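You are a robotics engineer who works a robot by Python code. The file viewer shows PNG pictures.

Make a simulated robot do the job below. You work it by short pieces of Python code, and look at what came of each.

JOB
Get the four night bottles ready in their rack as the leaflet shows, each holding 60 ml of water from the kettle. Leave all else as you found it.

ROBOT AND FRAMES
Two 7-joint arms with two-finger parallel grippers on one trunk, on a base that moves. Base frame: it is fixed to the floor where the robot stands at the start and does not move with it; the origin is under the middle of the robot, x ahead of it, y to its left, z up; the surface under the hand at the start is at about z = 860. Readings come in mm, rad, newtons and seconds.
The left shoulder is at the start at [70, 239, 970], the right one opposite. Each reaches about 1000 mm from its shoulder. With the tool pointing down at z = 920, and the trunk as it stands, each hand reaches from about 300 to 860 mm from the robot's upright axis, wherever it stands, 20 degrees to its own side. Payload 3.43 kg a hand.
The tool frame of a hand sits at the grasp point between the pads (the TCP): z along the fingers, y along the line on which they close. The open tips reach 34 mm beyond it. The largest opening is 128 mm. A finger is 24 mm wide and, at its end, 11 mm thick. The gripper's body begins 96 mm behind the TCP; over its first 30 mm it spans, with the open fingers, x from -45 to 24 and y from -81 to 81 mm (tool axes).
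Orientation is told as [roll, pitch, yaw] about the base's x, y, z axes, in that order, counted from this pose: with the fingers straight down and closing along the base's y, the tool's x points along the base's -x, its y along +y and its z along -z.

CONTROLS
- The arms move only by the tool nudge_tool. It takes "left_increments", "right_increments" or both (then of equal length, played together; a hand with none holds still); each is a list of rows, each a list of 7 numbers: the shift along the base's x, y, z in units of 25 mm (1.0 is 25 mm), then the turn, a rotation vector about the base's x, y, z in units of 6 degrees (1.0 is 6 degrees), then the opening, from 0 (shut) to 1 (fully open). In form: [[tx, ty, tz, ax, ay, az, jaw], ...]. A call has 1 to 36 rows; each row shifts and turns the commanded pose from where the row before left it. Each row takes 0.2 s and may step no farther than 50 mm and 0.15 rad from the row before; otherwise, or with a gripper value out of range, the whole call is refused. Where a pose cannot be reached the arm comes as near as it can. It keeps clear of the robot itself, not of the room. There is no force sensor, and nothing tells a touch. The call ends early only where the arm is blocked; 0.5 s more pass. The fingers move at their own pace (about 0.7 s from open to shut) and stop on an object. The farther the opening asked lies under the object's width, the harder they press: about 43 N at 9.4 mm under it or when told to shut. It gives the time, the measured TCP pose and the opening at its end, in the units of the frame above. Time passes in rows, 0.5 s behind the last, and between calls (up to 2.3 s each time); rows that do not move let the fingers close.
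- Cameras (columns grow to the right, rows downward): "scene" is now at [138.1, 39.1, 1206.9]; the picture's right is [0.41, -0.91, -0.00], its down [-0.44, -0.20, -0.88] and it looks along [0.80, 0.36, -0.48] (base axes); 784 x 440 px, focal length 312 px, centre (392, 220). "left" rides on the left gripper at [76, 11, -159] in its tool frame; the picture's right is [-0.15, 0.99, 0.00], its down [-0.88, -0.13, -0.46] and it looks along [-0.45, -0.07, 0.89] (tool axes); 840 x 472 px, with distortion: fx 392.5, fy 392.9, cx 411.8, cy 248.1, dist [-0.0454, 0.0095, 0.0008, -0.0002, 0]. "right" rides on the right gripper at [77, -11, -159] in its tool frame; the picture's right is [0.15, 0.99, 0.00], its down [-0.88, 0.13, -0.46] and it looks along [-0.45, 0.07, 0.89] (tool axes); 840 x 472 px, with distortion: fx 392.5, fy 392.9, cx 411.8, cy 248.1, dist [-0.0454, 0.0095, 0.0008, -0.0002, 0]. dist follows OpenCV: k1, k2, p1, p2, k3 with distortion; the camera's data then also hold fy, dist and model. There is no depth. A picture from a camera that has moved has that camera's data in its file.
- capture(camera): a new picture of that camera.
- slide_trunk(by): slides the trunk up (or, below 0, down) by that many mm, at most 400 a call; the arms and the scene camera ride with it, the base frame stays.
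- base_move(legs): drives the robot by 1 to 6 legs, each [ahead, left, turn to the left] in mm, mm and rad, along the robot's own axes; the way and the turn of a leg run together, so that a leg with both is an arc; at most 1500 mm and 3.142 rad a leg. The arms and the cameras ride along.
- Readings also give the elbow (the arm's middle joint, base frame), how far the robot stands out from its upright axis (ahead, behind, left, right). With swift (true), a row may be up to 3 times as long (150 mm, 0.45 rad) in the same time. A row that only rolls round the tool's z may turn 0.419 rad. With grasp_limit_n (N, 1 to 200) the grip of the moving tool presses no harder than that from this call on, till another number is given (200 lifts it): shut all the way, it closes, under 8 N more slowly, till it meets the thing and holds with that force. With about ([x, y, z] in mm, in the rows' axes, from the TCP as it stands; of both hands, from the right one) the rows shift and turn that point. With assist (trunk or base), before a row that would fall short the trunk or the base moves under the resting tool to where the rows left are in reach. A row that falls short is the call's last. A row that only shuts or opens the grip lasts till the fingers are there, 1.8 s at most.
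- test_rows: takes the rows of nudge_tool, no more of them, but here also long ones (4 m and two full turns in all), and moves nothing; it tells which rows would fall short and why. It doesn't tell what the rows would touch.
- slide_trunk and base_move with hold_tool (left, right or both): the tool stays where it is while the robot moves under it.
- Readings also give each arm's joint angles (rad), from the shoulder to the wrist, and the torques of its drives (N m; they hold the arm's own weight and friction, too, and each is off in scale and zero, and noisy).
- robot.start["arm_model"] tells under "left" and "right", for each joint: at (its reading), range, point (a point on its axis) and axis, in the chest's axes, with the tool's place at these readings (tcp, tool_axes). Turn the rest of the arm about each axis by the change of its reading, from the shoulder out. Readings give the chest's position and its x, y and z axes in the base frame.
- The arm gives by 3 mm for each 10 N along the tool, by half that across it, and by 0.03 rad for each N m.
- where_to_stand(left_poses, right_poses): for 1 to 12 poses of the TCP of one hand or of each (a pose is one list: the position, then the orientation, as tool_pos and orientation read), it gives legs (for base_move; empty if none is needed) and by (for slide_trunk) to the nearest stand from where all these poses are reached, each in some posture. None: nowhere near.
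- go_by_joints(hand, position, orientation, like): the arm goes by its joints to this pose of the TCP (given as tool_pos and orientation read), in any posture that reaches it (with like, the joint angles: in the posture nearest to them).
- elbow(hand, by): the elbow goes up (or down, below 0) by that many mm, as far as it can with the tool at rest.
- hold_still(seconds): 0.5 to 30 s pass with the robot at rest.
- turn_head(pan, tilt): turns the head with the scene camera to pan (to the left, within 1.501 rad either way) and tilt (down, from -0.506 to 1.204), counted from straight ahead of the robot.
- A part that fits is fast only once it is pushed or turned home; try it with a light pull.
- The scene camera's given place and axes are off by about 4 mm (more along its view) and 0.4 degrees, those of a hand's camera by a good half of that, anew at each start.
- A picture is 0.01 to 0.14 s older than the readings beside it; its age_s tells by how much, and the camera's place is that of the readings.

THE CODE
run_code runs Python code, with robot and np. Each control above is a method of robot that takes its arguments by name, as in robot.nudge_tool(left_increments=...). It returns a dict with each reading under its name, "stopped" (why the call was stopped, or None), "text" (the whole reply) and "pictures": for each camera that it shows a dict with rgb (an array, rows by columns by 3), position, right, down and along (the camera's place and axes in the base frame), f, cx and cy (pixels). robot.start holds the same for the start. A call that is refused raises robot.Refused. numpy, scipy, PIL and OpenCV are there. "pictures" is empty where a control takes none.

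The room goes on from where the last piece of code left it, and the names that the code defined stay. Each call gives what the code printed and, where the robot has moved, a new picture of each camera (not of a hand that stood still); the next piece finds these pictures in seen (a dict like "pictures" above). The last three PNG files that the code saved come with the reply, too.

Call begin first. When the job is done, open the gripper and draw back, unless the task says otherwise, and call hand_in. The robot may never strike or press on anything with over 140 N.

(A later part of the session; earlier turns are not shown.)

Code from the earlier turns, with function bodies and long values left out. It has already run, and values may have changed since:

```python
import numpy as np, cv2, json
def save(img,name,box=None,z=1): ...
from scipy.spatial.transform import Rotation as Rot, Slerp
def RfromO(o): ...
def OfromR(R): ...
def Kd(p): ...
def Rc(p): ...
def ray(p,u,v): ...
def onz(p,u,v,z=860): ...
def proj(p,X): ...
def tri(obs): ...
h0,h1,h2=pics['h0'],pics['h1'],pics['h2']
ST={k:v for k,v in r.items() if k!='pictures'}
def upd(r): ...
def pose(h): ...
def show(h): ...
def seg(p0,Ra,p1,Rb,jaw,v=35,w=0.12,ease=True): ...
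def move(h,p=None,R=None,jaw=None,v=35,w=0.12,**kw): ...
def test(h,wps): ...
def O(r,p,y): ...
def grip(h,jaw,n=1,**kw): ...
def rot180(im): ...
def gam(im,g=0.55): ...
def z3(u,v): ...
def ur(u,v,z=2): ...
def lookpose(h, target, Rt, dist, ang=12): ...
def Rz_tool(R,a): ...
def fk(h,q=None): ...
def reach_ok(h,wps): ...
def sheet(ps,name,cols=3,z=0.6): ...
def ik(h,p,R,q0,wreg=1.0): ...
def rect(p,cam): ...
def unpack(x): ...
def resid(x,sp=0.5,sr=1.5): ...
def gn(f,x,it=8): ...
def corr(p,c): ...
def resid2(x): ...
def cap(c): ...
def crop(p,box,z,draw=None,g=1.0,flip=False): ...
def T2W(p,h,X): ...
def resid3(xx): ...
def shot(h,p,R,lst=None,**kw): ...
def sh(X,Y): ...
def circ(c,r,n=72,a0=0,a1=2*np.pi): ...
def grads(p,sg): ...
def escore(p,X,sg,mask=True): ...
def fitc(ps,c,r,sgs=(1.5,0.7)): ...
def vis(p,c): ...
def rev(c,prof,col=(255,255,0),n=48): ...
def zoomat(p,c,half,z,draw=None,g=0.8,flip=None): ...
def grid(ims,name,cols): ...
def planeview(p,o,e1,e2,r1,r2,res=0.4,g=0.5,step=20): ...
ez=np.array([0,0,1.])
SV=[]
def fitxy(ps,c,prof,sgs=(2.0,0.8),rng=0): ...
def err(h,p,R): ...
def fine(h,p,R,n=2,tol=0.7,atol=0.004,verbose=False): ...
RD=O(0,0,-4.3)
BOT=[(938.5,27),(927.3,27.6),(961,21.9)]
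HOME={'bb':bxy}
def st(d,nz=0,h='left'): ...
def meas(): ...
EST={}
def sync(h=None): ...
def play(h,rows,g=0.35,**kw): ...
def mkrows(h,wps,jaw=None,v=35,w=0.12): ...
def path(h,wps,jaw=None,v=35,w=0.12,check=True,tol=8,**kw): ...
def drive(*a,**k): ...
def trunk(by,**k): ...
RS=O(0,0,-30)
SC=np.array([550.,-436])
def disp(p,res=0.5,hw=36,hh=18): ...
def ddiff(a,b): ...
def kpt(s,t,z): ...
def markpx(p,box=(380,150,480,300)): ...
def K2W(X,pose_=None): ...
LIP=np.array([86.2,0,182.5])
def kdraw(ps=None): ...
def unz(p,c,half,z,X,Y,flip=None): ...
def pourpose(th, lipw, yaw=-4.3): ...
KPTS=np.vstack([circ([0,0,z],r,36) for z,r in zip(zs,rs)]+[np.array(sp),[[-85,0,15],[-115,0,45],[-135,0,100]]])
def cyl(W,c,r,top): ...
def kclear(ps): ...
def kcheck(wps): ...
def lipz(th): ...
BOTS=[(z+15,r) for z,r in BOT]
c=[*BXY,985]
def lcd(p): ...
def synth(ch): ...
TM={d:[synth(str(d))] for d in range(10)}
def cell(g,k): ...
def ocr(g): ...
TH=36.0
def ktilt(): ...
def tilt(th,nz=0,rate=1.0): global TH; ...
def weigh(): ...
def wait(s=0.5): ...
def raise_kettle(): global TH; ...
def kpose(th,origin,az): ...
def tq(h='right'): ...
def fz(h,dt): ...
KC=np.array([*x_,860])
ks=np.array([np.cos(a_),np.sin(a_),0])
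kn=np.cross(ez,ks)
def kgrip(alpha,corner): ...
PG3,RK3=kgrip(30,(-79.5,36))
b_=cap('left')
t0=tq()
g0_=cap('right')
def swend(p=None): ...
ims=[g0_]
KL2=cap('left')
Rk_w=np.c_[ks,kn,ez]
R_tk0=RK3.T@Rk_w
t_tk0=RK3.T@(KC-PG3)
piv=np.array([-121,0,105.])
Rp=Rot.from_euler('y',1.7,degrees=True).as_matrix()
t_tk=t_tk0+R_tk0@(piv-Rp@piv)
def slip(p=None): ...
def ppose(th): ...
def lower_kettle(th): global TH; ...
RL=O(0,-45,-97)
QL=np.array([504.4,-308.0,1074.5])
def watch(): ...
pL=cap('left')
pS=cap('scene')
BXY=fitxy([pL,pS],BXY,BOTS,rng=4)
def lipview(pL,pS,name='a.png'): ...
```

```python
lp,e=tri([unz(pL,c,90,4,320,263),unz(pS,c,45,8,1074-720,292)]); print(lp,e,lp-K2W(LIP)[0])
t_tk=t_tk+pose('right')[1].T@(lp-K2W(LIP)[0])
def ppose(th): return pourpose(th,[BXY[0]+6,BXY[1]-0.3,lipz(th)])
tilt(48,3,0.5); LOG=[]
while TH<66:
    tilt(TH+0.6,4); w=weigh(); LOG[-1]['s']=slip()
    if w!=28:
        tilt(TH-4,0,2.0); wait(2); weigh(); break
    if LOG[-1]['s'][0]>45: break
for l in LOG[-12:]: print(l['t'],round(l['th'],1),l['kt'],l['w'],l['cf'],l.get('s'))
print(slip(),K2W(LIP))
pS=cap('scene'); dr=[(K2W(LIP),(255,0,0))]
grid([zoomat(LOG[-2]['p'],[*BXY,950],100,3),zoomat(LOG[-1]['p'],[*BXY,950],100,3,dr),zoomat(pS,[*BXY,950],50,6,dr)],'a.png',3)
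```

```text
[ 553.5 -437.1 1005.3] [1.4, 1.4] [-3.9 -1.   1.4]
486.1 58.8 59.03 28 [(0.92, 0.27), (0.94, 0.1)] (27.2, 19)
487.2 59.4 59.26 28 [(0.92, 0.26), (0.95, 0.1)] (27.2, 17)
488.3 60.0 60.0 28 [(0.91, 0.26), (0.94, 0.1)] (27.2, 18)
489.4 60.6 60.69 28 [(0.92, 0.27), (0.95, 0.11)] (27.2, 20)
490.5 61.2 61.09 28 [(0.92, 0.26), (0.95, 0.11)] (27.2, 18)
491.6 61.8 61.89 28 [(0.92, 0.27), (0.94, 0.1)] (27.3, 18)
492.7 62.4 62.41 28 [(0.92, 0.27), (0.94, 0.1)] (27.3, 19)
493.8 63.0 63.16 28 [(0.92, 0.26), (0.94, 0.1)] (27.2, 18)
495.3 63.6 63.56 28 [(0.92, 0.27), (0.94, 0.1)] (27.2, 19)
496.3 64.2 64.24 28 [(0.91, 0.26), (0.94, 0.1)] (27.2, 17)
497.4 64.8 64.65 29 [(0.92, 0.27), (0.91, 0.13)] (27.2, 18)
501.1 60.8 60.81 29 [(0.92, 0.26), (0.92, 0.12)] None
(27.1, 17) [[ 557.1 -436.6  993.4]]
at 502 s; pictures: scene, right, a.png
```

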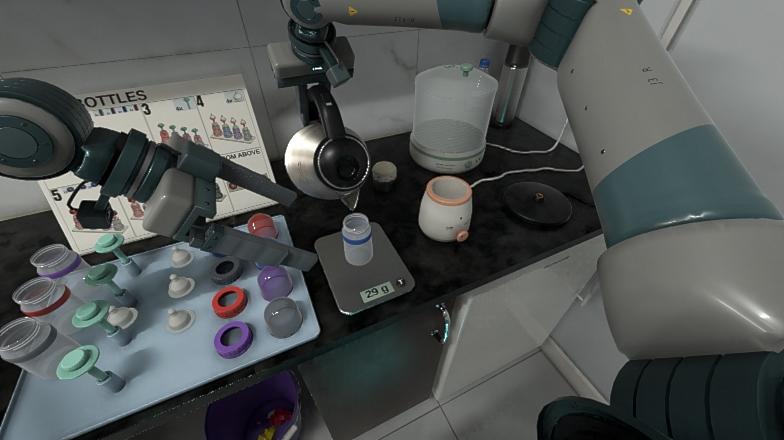

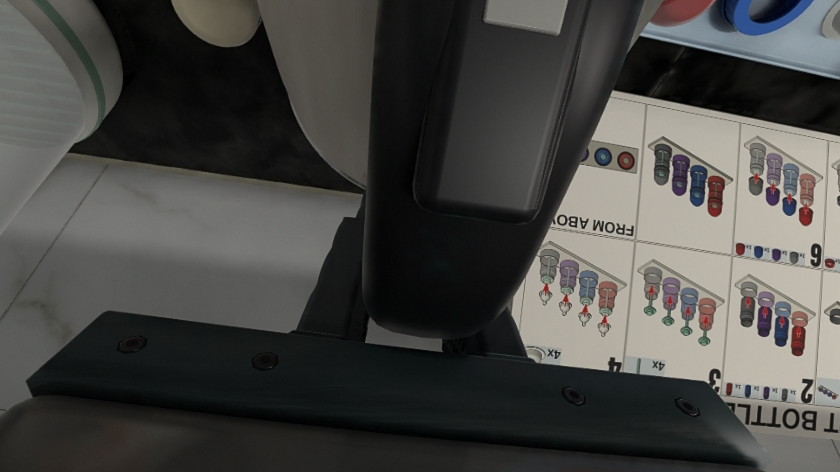

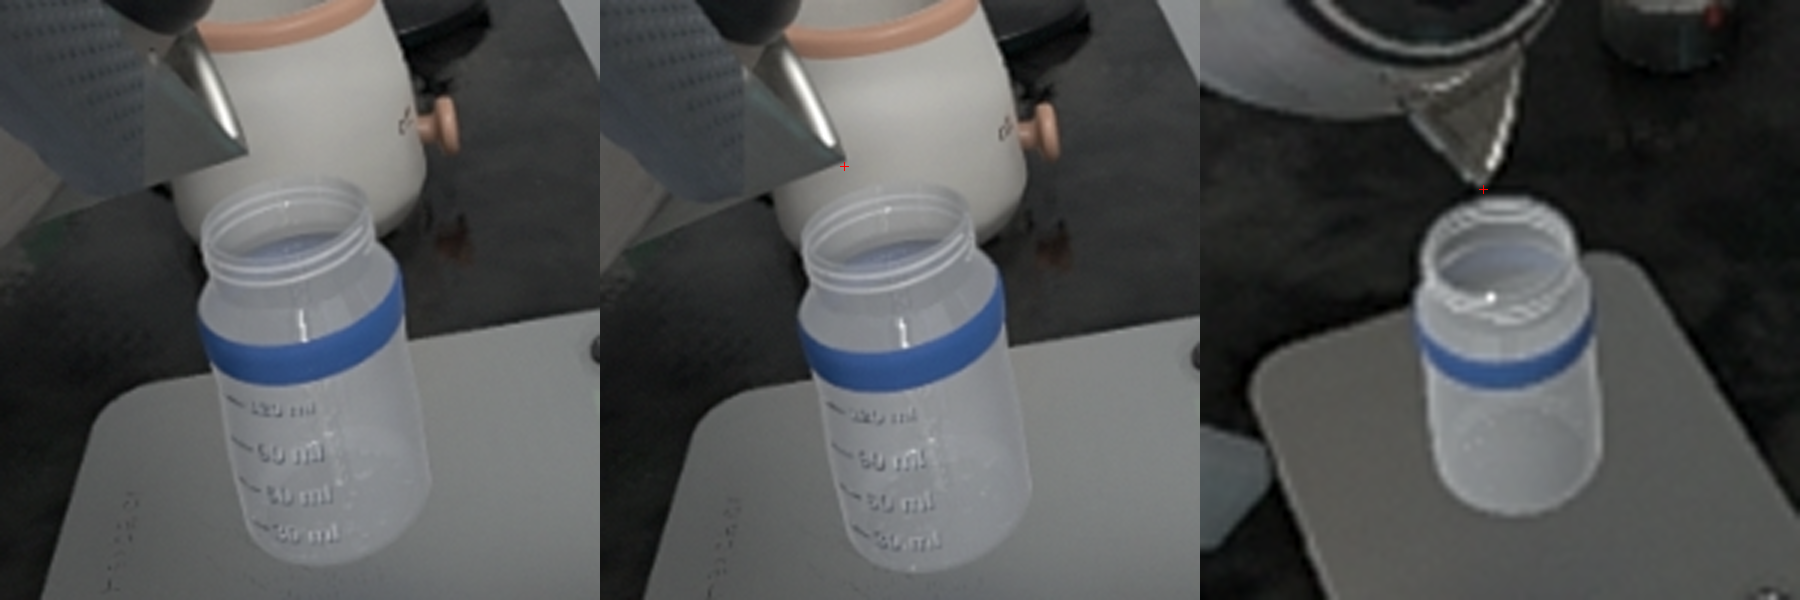

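```python
LOG=[]
tilt(64,0,1.0); tilt(66,0,0.7); weigh()
for i in range(6):
    wait(0.5); w=weigh()
    if i==2: pS=cap('scene')
    if w>=45: break
tilt(62,0,2.0); weigh(); wait(1); weigh(); wait(1); weigh()
def showlog(name='b.png'):
    for l in LOG: print(l['t'],round(l['th'],1),l['kt'],l['w'],l['cf'])
    ims=[]
    for l in LOG:
        im=np.dstack([(255*l['g']).astype(np.uint8)]*3); im=np.vstack([im,np.zeros((16,120,3),np.uint8)]); cv2.putText(im,str(l['w']),(20,61),0,0.5,(255,255,0)); ims.append(im)
    grid(ims,name,min(12,len(ims)))
showlog()
grid([zoomat(l['p'],[*BXY,950],100,3) for l in LOG[1:6:2]]+[zoomat(LOG[-1]['p'],[*BXY,950],100,3),zoomat(pS,[*BXY,950],50,6)],'a.png',3)
```

```text
506.9 66 65.85 44 [(0.93, 0.43), (0.94, 0.44)]
507.7 66 65.85 53 [(0.91, 0.16), (0.92, 0.14)]
508.9 62 62.35 55 [(0.89, 0.17), (0.89, 0.18)]
509.9 62 62.18 55 [(0.91, 0.19), (0.91, 0.18)]
510.9 62 62.3 55 [(0.91, 0.19), (0.92, 0.19)]
at 511 s; pictures: scene, right, b.png, a.png
```

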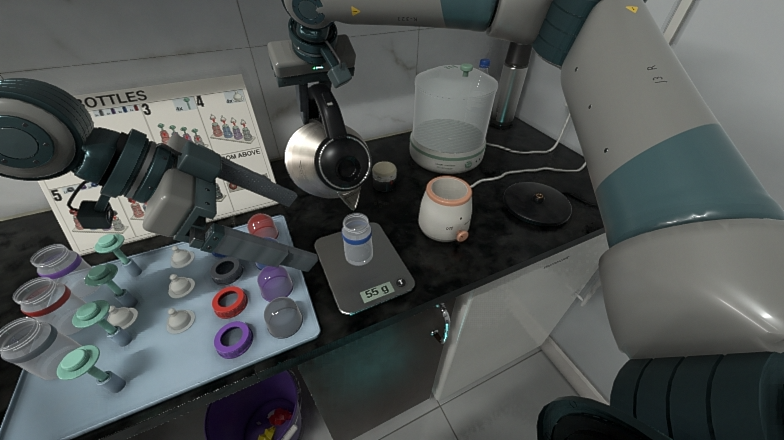

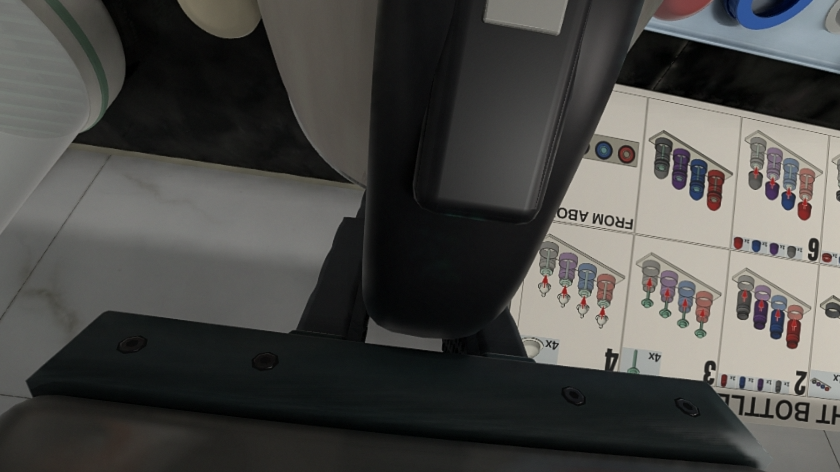

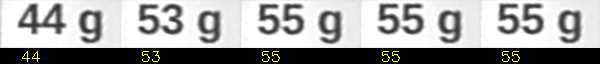

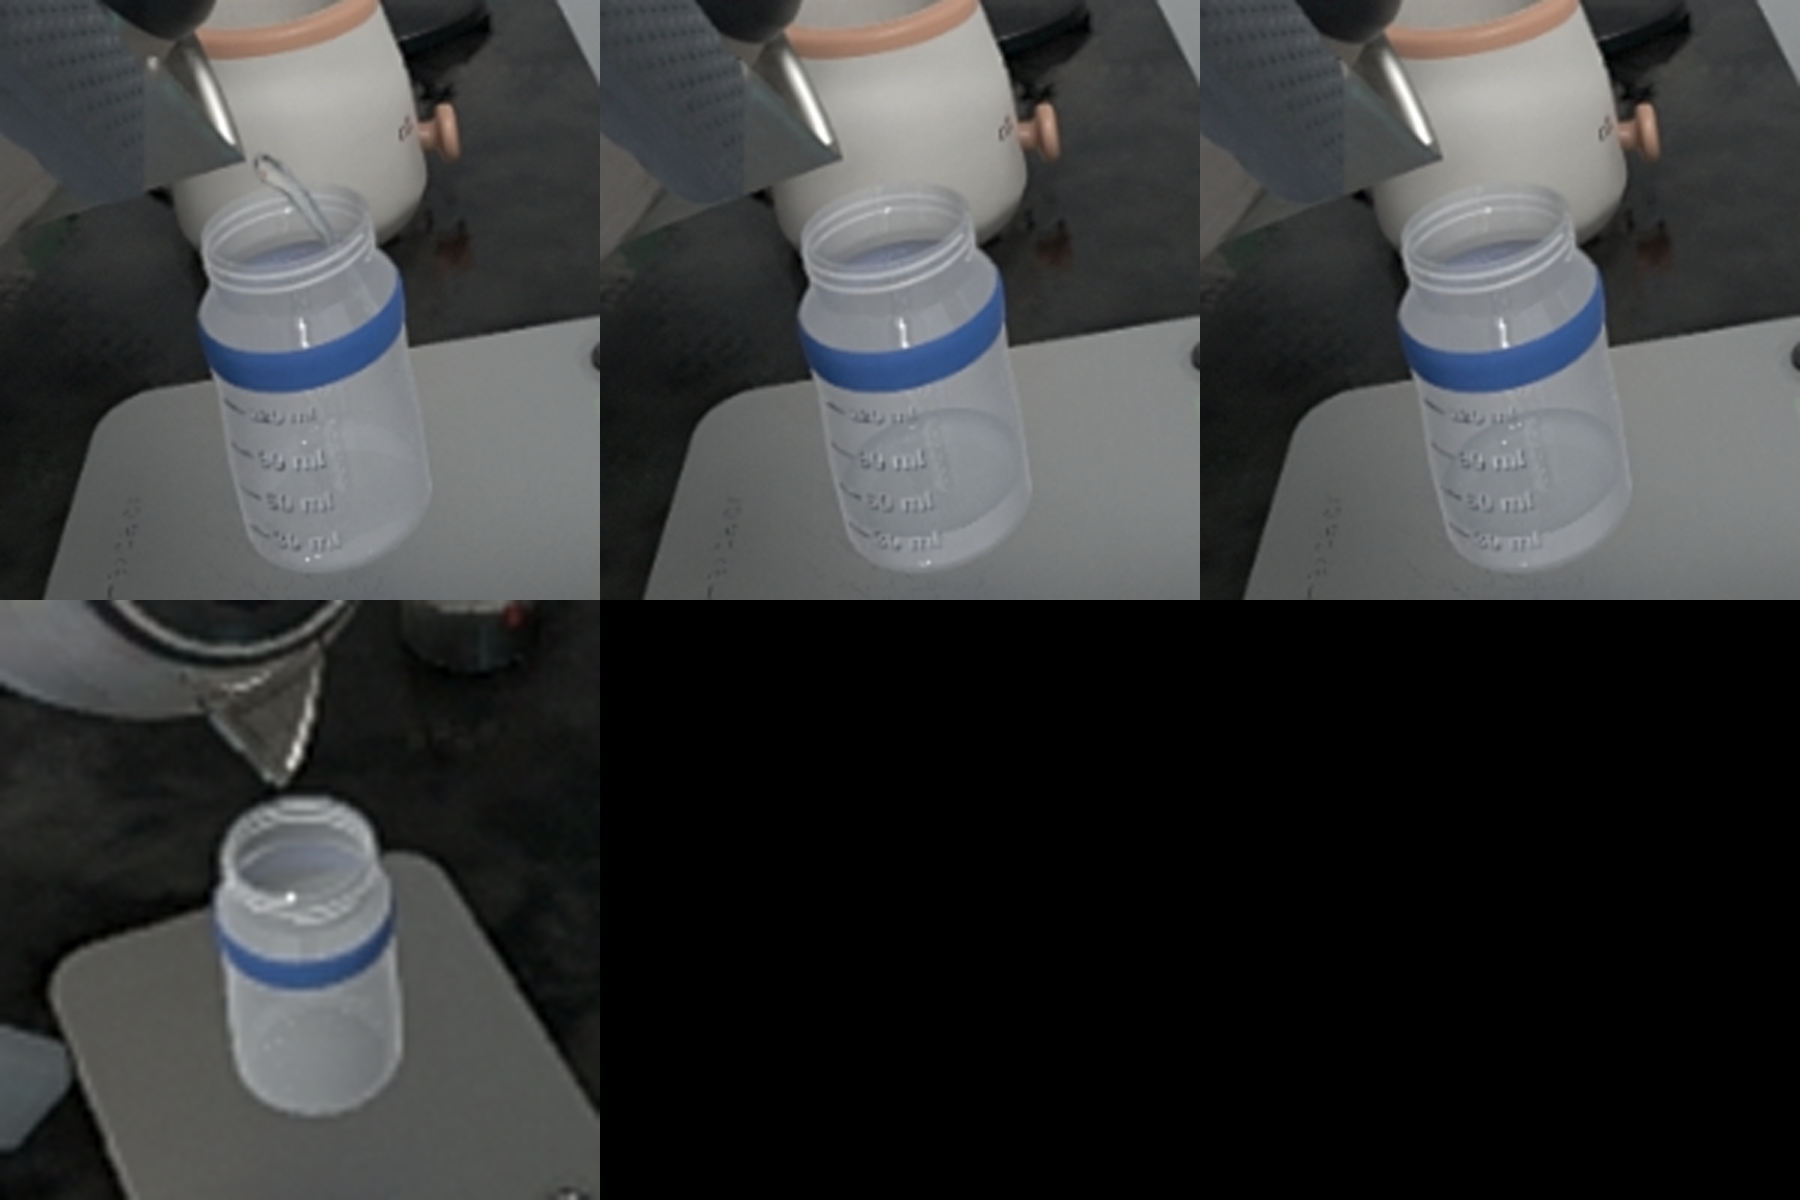

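```python
def ppose(th): return pourpose(th,[BXY[0]+9,BXY[1]-0.6,lipz(th)-1])
def fill(target,th0,thmax,stop=1):
    global LOG
    LOG=[]; w=w0=weigh()
    tilt(th0-1.0,2,1.0); tilt(th0,1,0.25); w=weigh()
    try:
        while w<target-stop and TH<thmax:
            rem=target-w
            tilt(TH+(0.3 if rem>30 else 0.2 if rem>16 else 0.1 if rem>7 else 0.05),1); wp=w; w=weigh()
            while w>wp and w<target-stop:
                wait(0.5); wp=w; w=weigh()
            if w<wp-1 or min(a for a,_ in LOG[-1]['cf'])<0.8: print('odd reading'); break
    finally:
        top=TH; tilt(TH-3.5,0,1.75)
    wait(1); weigh(); wait(1); w=weigh()
    return w,top
w,top=fill(88,65.2,69); showlog(); print(w,top,slip())
grid([zoomat(l['p'],[*BXY,950],100,3) for l in(LOG[len(LOG)//2],LOG[-1])],'a.png',2)
```

```text
odd reading
510.9 62 62.3 55 [(0.92, 0.19), (0.92, 0.19)]
513.6 65.2 64.99 55 [(0.91, 0.19), (0.91, 0.19)]
514.1 65.5 65.62 55 [(0.91, 0.19), (0.91, 0.18)]
514.7 65.8 65.62 55 [(0.91, 0.19), (0.92, 0.19)]
515.5 66.1 65.97 55 [(0.91, 0.19), (0.92, 0.18)]
516.3 66.4 66.54 59 [(0.92, 0.17), (0.92, 0.12)]
517.0 66.4 66.48 55 [(0.9, 0.01), (0.91, 0.02)]
518.9 62.9 62.75 57 [(0.91, 0.01), (0.95, 0.31)]
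519.9 62.9 62.75 57 [(0.9, 0.02), (0.95, 0.31)]
57 66.39999999999999 (26.4, 17)
at 520 s; pictures: scene, b.png, a.png
```

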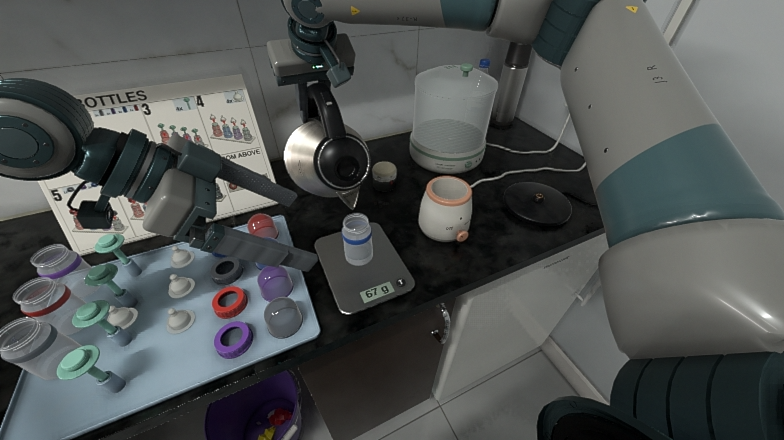

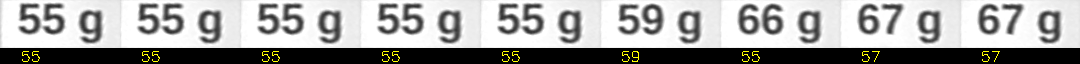

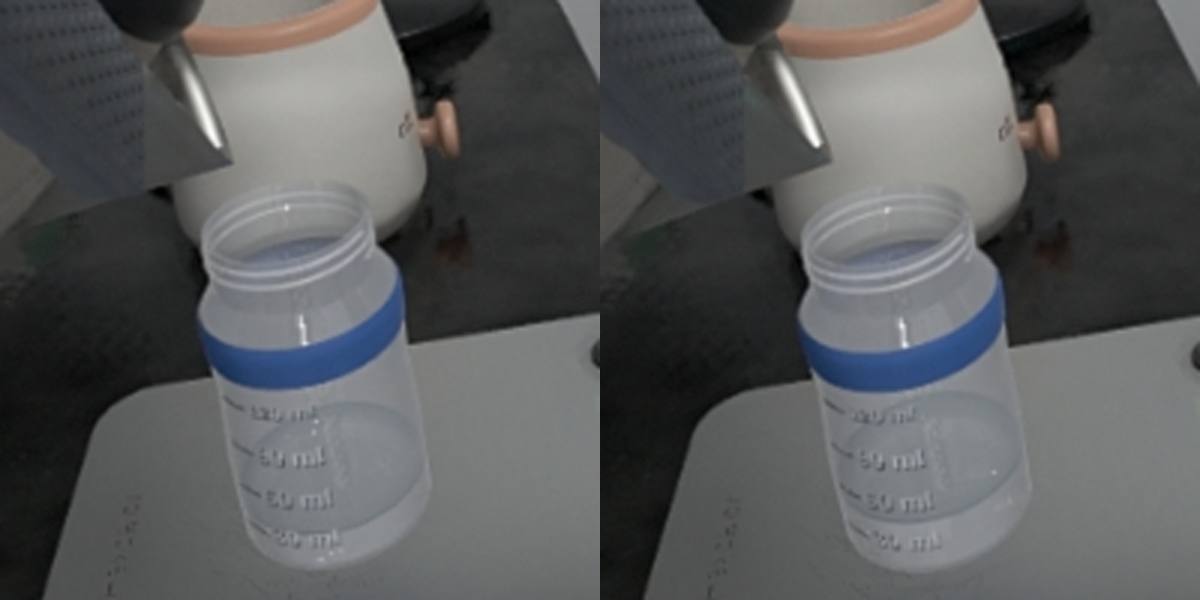

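```python
REAL=set()
def learn(g,val):
    for k,d in enumerate(divmod(val,10)):
        if d in REAL and len(TM[d])>2: continue
        c_=cell(g,k); m=cv2.matchTemplate(c_,TM[d][0],cv2.TM_CCOEFF_NORMED); _,_,_,(a,b)=cv2.minMaxLoc(m)
        TM[d].append(c_[b:b+36,a:a+24].copy()); REAL.add(d)
for i,v in[(0,55),(5,59),(6,66),(7,67)]: learn(LOG[i]['g'],v)
learn(lcd(pL),28)
print([ocr(l['g']) for l in LOG[-4:]])
def tiltseq(ths,settle=0):
    global TH
    rows=[]; p,R=EST['right']
    for t in ths:
        p1,R1=ppose(t); rows.append(list((p1-p)/25)+list(np.degrees(Rot.from_matrix(R1@R.T).as_rotvec())/6)+[0]); p,R=p1,R1
    play('right',rows,g=0); TH=ths[-1]
def pulse(top,n):
    base=top-2.5
    if abs(TH-base)>0.8: tilt(base,2,1.0)
    tiltseq([top-1.7,top-1.0,top-0.5,top-0.15,top]+[top]*n+[top-0.9,top-1.9,base,base]); wait(0.7); w=weigh()
    LOG[-1]['top']=top; print('pulse',round(top,2),n,'->',w,LOG[-1]['cf']); return w
LOG=[]; weigh()
w=pulse(67.0,3)
if w<80: w=pulse(67.3,2)
showlog()
```

```text
[(59, [(0.96, 0.12), (1.0, 0.2)]), (66, [(1.0, 0.1), (1.0, 0.09)]), (67, [(1.0, 0.09), (1.0, 0.36)]), (67, [(1.0, 0.09), (1.0, 0.35)])]
pulse 67.0 3 -> 77 [(0.98, 0.34), (0.98, 0.35)]
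pulse 67.3 2 -> 86 [(0.98, 0.13), (1.0, 0.09)]
519.9 62.9 62.75 67 [(1.0, 0.09), (1.0, 0.36)]
524.7 64.5 64.53 77 [(0.98, 0.34), (0.98, 0.35)]
528.1 64.8 64.87 86 [(0.98, 0.13), (1.0, 0.09)]
at 528 s; pictures: scene, right, b.png
```

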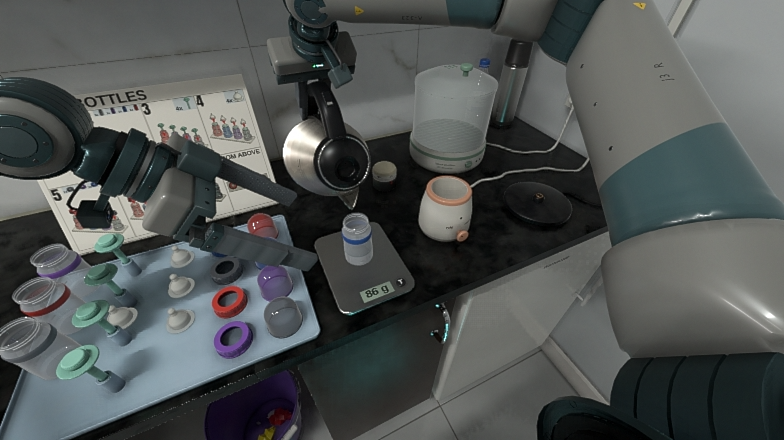

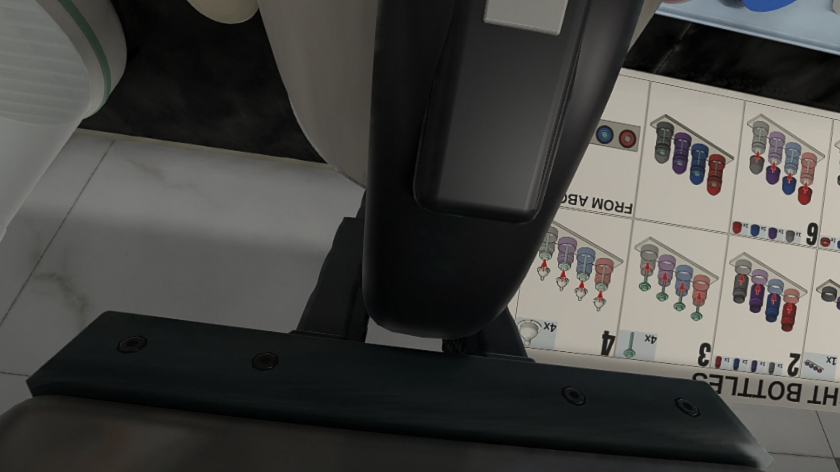

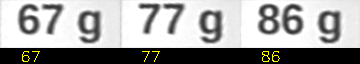

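```python
for top,n in[(67.25,1),(67.35,1),(67.45,1),(67.55,1)]:
    w=pulse(top,n)
    if w>=87: break
wait(1); print(weigh()); showlog()
save(zoomat(LOG[-1]['p'],[*BXY,925],80,5),'a.png')
```

```text
pulse 67.25 1 -> 90 [(0.99, 0.19), (0.98, 0.11)]
90
519.9 62.9 62.75 67 [(1.0, 0.09), (1.0, 0.36)]
524.7 64.5 64.53 77 [(0.98, 0.34), (0.98, 0.35)]
528.1 64.8 64.87 86 [(0.98, 0.13), (1.0, 0.09)]
531.0 64.8 64.93 90 [(0.99, 0.19), (0.98, 0.11)]
532.0 64.8 64.93 90 [(0.98, 0.19), (0.98, 0.11)]
at 532 s; pictures: scene, b.png, a.png
```

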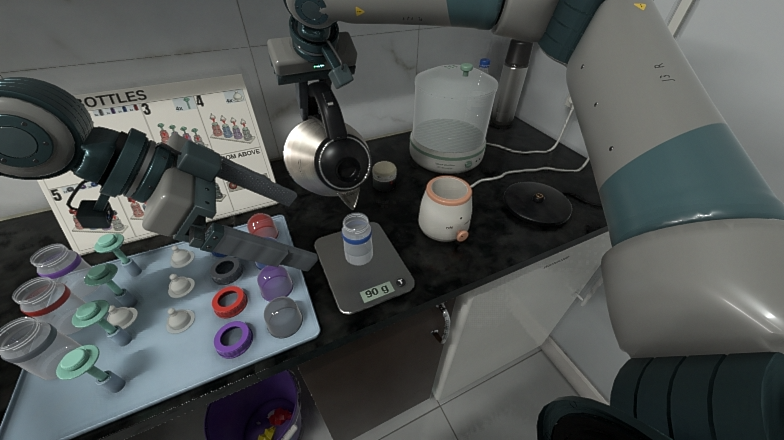

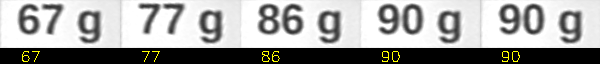

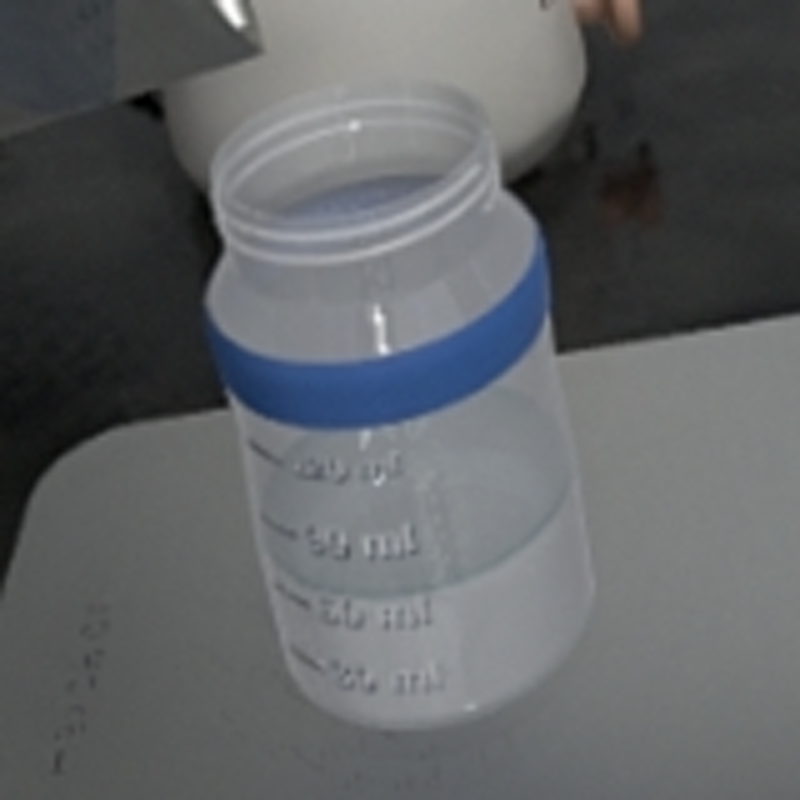

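```python
learn(LOG[-1]['g'],90); RES={'blue':(28,90)}
pS=cap('scene')
print('steriliser base L/R/front',onz(pS,411,150,875),onz(pS,487,150,875),onz(pS,448,174,862),'knob',tri([(pS,466,67),(SV[2],494,40),(corr(h1,'scene'),1497/2,234/2)]))
PARK=pourpose(46,[610,-560,1090]); W=K2W(KPTS,PARK); print(W.min(0),W.max(0),PARK[0]-236*PARK[1][:,2])
```

```text
steriliser base L/R/front [ 852.8 -755.   875. ] [ 740.3 -957.3  875. ] [ 710.5 -788.6  862. ] knob (array([ 756.1, -831.8, 1124.3]), [2.1, 3.0, 1.8])
[ 609.8 -653.8  973.4] [ 850.7 -490.9 1199.4] [ 776.5 -571.3 1370. ]
at 532 s; pictures: none, as the robot has not moved
```

```python
def park():
    global TH
    wps=[(*pourpose(TH-6,[BXY[0]+10,BXY[1],1015]),5),(*pourpose(50,[570,-440,1060]),8),(*PARK,12)]
    if kcheck(wps)<6: raise RuntimeError('clearance')
    path('right',wps,w=0.04); TH=None
def unpark(th):
    global TH
    wps=[(*pourpose(50,[570,-440,1060]),12),(*pourpose(th,[BXY[0]+10,BXY[1],1015]),8),(*ppose(th),5)]
    if kcheck(wps)<6: raise RuntimeError('clearance')
    path('right',wps[:2],w=0.04); path('right',wps[2:],w=0.04); TH=th
def locate(h,guess,prof,rng=4):
    p=cap(h); x=fitxy([p],guess,prof,rng=rng); d=x-np.array(guess[:2])
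    print('  locate',x,'shift',d)
    if np.abs(d).max()>rng+0.5: raise RuntimeError('fit far off')
    return x,p
def pick(h,guess,prof,zh,zg,R,op,force,zl,via=[]):
    path(h,via+[([*guess[:2],zh],R,25)],jaw=op/128); wait()
    x,p=locate(h,guess,prof)
    path(h,[([*x,zh-8],R,8),([*x,zg],R,14)]); grip(h,0,2,grasp_limit_n=force)
    zp=0.5*(pose(h)[0][2]+EST[h][0][2]); print('  gripped',ST[h+'_grip_width'],pose(h)[0])
    path(h,[([*x,zg+8],R,5),([*x,zl],R,20)]); return x,zp,p
park(); print(slip())
x,zp,_=pick('left',BXY,BOTS,1025,965,RS,74,15,1085,via=[([530,-380,1100],O(0,-15,-50),20)])
wait(); dz0=disp(cap('scene')); save(dz0,'a.png',None,3); print(ST['left_grip_width'])
```

```text
{'bottle': np.float64(12.1), 'scale': np.float64(73.5), 'counter': np.float64(67.3), 'timer': np.float64(50.8), 'cap': np.float64(80.9)}
(25.2, 17)
  locate [ 551.5 -437.2] shift [1.3 0.1]
  gripped 54.2 [ 552.7 -437.2  967. ]
54.2
at 549 s; pictures: scene, right, left, a.png
```

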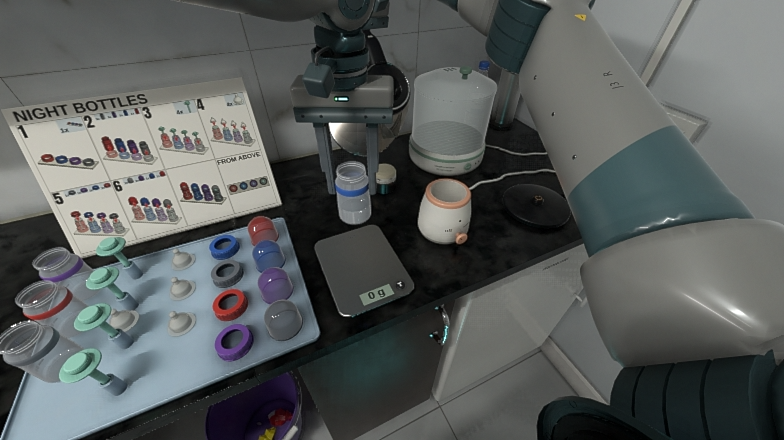

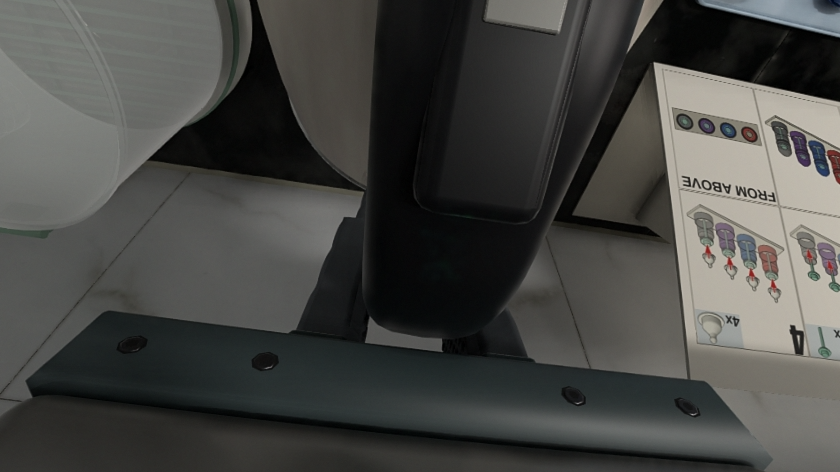

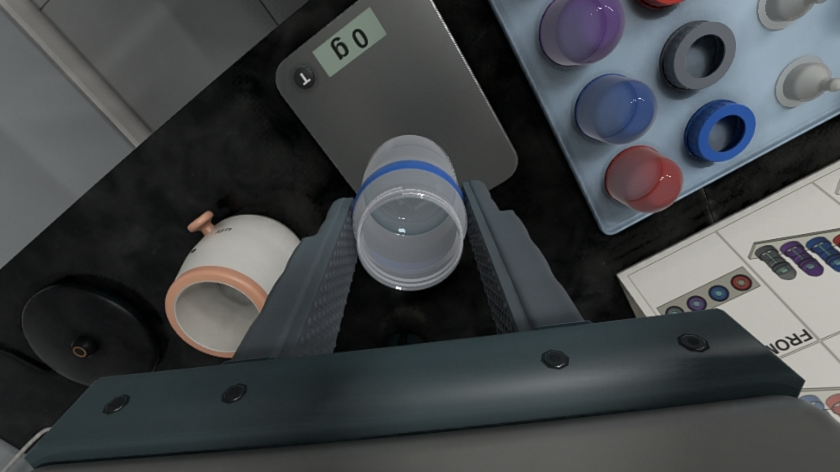

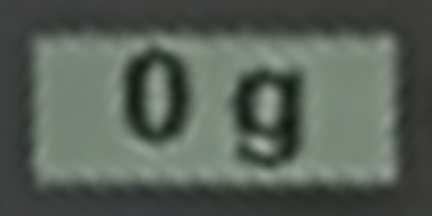

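```python
HOME.update(bg=np.array([593.4,56.2]),br=np.array([669.6,49.8]),bp=np.array([745.9,43.8]))
def place(h,xy,z,R,op,zt,zup,via=[],v=28):
    path(h,via+[([*xy,zt],R,v),([*xy,z+12],R,20)]); path(h,[([*xy,z+3],R,5),([*xy,z],R,2)],check=False); wait(); print('  placed at',pose(h)[0])
    grip(h,op/128,2); path(h,[([*xy,z+10],R,8),([*xy,zup],R,18)])
def to_scale(zp):
    z=zp+15.0
    path('left',[([*SC,1085],RS,30),([*SC,z+15],RS,20)]); path('left',[([*SC,z+2.5],RS,5)],check=False); wait()
    d0=disp(cap('scene'))
    for i in range(7):
        play('left',[[0,0,-1/25,0,0,0,0],[0]*7,[0]*7],g=0); d=disp(cap('scene'))
        if ddiff(d,d0)>0.3: break
    print('  touch after',i+1,pose('left')[0])
    grip('left',74/128,2); path('left',[([*SC,z+10],RS,8),([*SC,1028],RS,18)]); wait(1)
    x,p=locate('left',SC,BOTS); g=lcd(p); print('  empty',ocr(g)); return x,g
place('left',HOME['bb'],zp-15.5,RD,74,1085,1020)
x,zp,p=pick('left',HOME['bg'],BOT,1015,950,RD,74,15,1085); HOME['bg']=x
BXY,g=to_scale(zp)
```

```text
placed at [517.4  62.  952.8]
  locate [593.   55.7] shift [-0.4 -0.5]
  gripped 53.8 [593.   57.5 951.1]
  touch after 5 [ 549.7 -434.8  965.5]
  locate [ 548.9 -435.5] shift [-1.1  0.5]
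  empty (28, [(0.98, 0.32), (0.96, 0.12)])
at 585 s; pictures: scene, left
```

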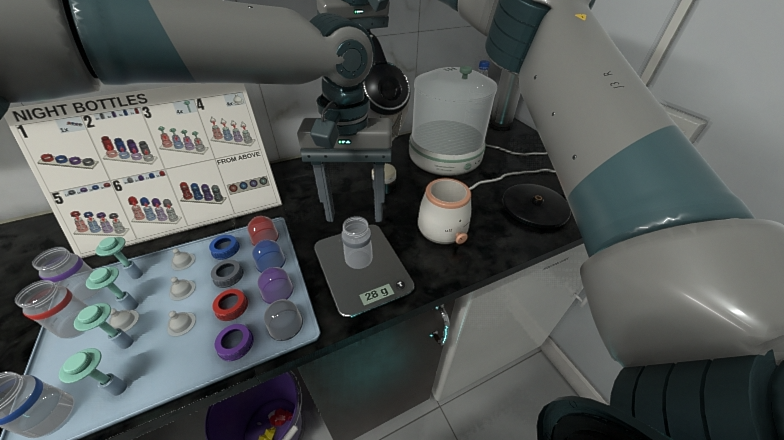

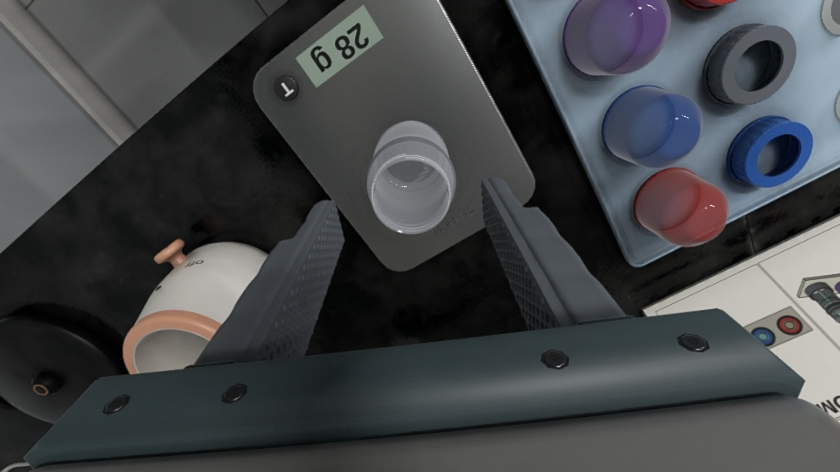

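```python
def to_watch(): 
    path('left',[([535,-400,1085],O(0,-15,-50),15),(QL,RL,15)]); grip('left',1.0); wait()
def ready(th):
    global BXY
    to_watch(); unpark(th); wait(); pL=cap('left'); pS=cap('scene')
    BXY=0.5*(BXY+fitxy([pL,pS],BXY,BOTS,rng=3)); print(BXY,slip(),ktilt(),weigh(),K2W(LIP)); lipview(pL,pS); return pL,pS
pL,pS=ready(63.5)
```

```text
{'bottle': np.float64(12.3), 'scale': np.float64(70.5), 'counter': np.float64(64.3), 'timer': np.float64(51.0), 'cap': np.float64(77.7)}
[ 548.5 -435.5] (26.9, 16) 63.44 28 [[ 558.2 -435.4  993.8]]
at 599 s; pictures: scene, right, left, a.png
```

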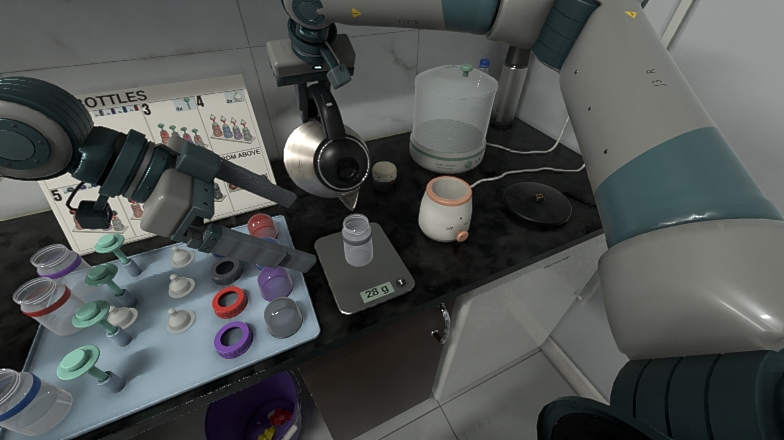

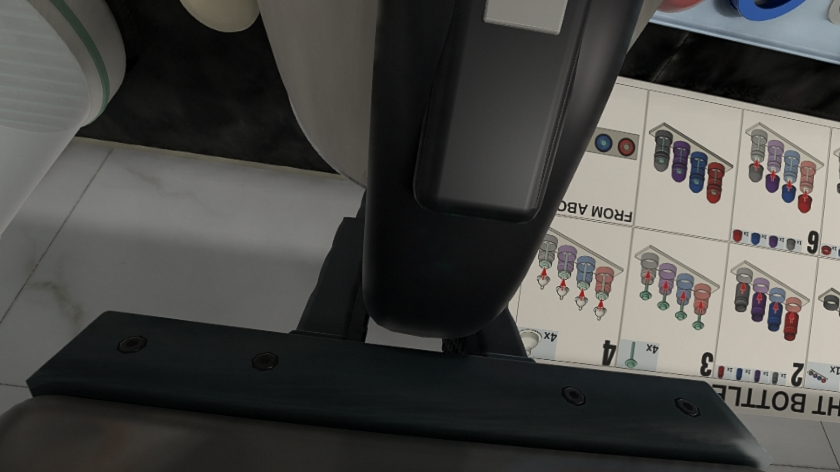

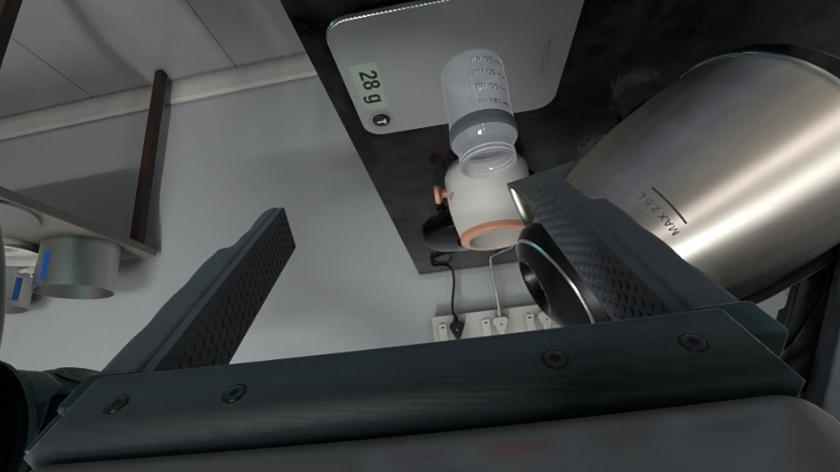

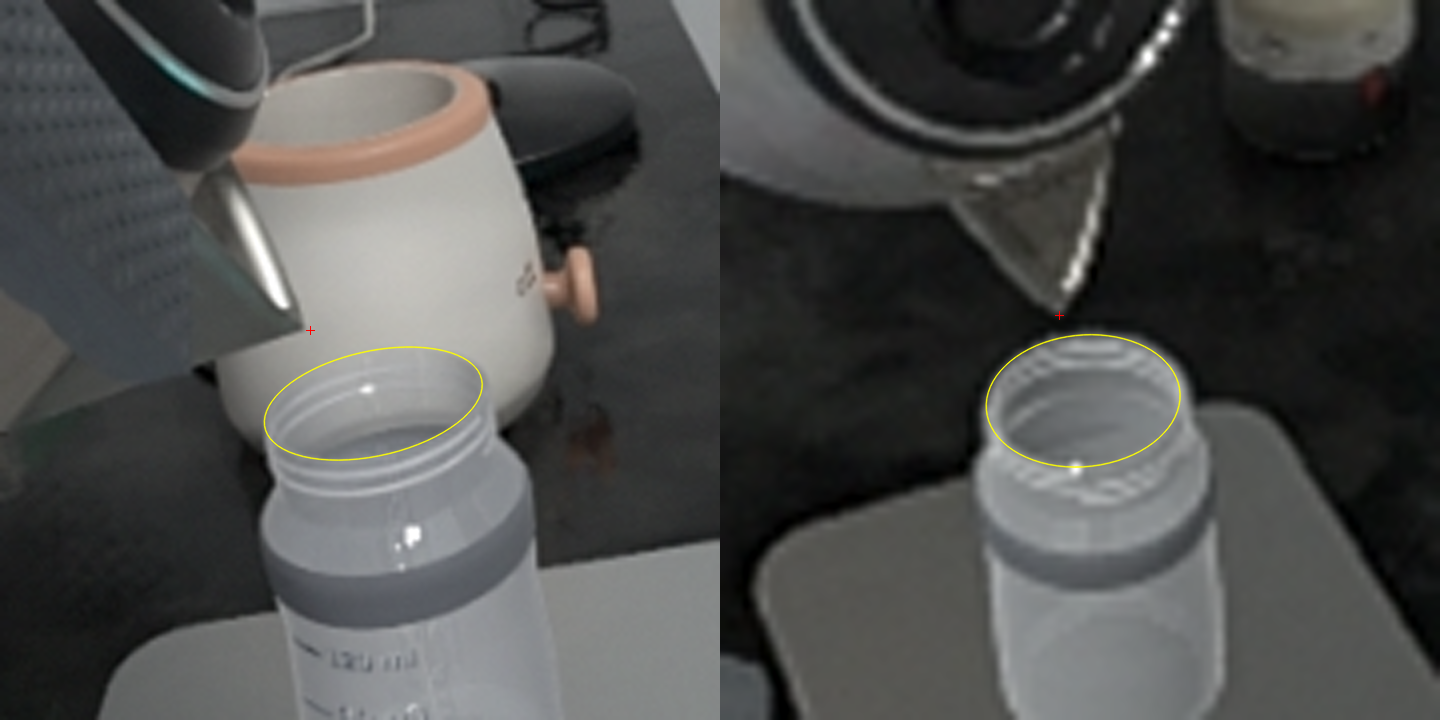

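```python
def ppose(th): return pourpose(th,[BXY[0]+7,BXY[1]-0.6,lipz(th)-1])
def fillp(target,top,maxn=22):
    global LOG
    LOG=[]; w=weigh(); gain=None; n=3; small=False
    for i in range(maxn):
        rem=target-w
        if rem<=1: break
        if gain is not None:
            if rem>32: top+=0.55; n=3
            elif rem>20: top+=0.4; n=2
            elif rem>12: top+=0.25; n=1
            elif rem>6: top+=0.1 if gain>1 else 0.15; n=1
            else:
                top+=(-0.1 if not small else 0.0 if gain>=2 else 0.08); n=0; small=True
        wp=w; w=pulse(top,n); gain=w-wp; s=slip()
        if gain<0 or gain>25 or min(a for a,_ in LOG[-1]['cf'])<0.85 or s[0]>34: print('odd',s); break
    wait(1); return weigh(),top
w,TOP=fillp(88,67.5); print(w,TOP,slip())
def logsheet():
    ims=[]
    for l in LOG:
        im=np.dstack([(255*l['g']).astype(np.uint8)]*3); im=np.vstack([im,np.zeros((16,120,3),np.uint8)]); cv2.putText(im,str(l['w']),(20,61),0,0.5,(255,255,0)); ims.append(im)
    grid(ims,'b.png',min(12,len(ims))); save(zoomat(LOG[-1]['p'],[*BXY,940],90,3),'a.png')
logsheet()
```

```text
pulse 67.5 3 -> 38 [(0.92, 0.11), (0.98, 0.12)]
pulse 68.05 3 -> 51 [(0.98, 0.16), (0.95, 0.36)]
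pulse 68.6 3 -> 61 [(0.99, 0.08), (0.97, 0.38)]
pulse 69.0 2 -> 71 [(0.99, 0.35), (0.95, 0.35)]
pulse 69.25 1 -> 78 [(0.98, 0.33), (0.98, 0.13)]
pulse 69.35 1 -> 84 [(0.99, 0.14), (0.94, 0.43)]
pulse 69.25 0 -> 84 [(0.99, 0.14), (0.94, 0.39)]
pulse 69.33 0 -> 86 [(0.99, 0.13), (0.99, 0.08)]
pulse 69.33 0 -> 88 [(0.99, 0.14), (0.99, 0.13)]
88 69.33 (26.4, 18)
at 628 s; pictures: scene, right, b.png, a.png
```

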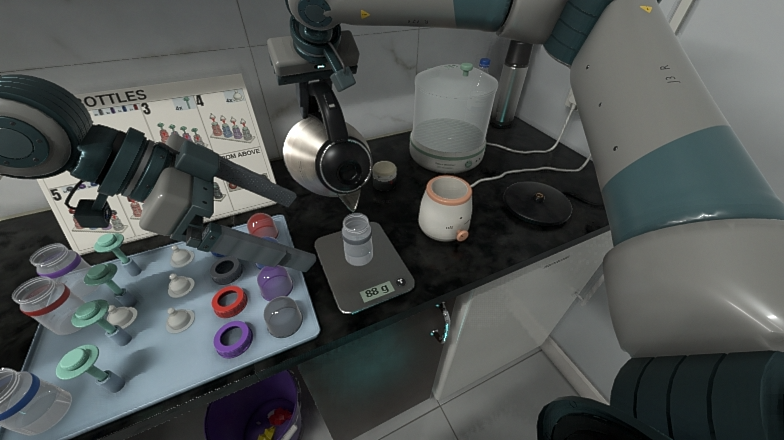

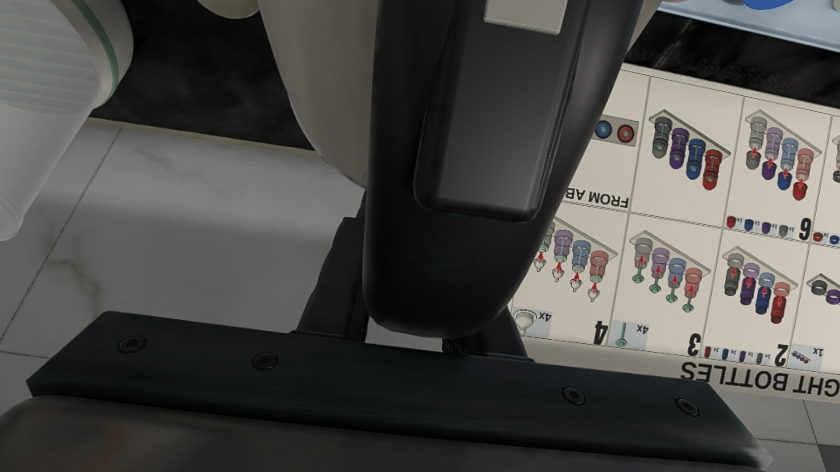

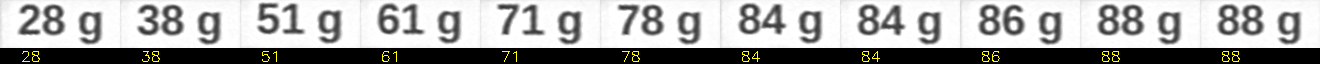

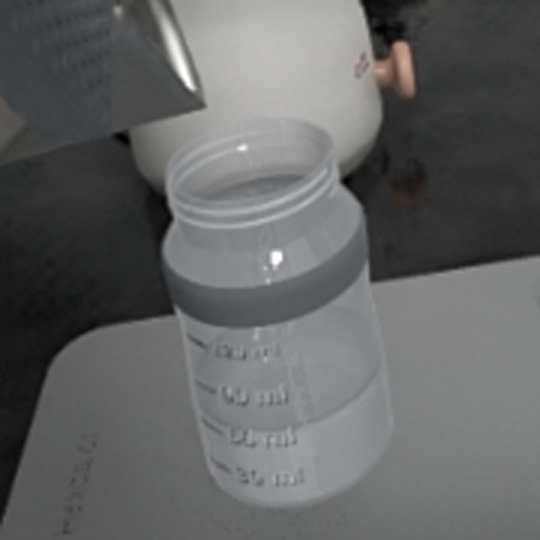

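```python
for i,v in[(1,38),(2,51),(6,84)]: learn(LOG[i]['g'],v)
RES['grey']=(28,88)
def swap(old,new):
    global BXY
    park()
    x,zp,_=pick('left',BXY,BOTS,1025,965,RS,74,15,1085,via=[([530,-380,1100],O(0,-15,-50),20)])
    wait(); save(disp(cap('scene')),'b.png',None,2)
    place('left',HOME[old],zp-16,RD,74,1085,1020)
    if new:
        x,zp,p=pick('left',HOME[new],BOT,1015,950,RD,74,15,1085); HOME[new]=x
        BXY,g=to_scale(zp)
swap('bg','br'); pL,pS=ready(65.5)
```

```text
{'bottle': np.float64(11.7), 'scale': np.float64(75.8), 'counter': np.float64(72.6), 'timer': np.float64(50.8), 'cap': np.float64(82.5)}
  locate [ 547.9 -435.7] shift [-0.6 -0.2]
  gripped 53.9 [ 547.5 -435.3  962.8]
  placed at [593.6  56.1 949.7]
  locate [669.   48.4] shift [-0.6 -1.4]
  gripped 54.0 [668.2  48.4 949.4]
  touch after 4 [ 550.4 -435.7  963.1]
  locate [ 550.3 -436.5] shift [ 0.3 -0.5]
  empty (28, [(0.98, 0.28), (0.98, 0.14)])
{'bottle': np.float64(11.6), 'scale': np.float64(74.0), 'counter': np.float64(69.2), 'timer': np.float64(50.7), 'cap': np.float64(81.3)}
[ 550.  -435.8] (26.2, 16) 65.33 28 [[ 556.7 -438.9  993.8]]
at 692 s; pictures: scene, right, b.png, a.png
```

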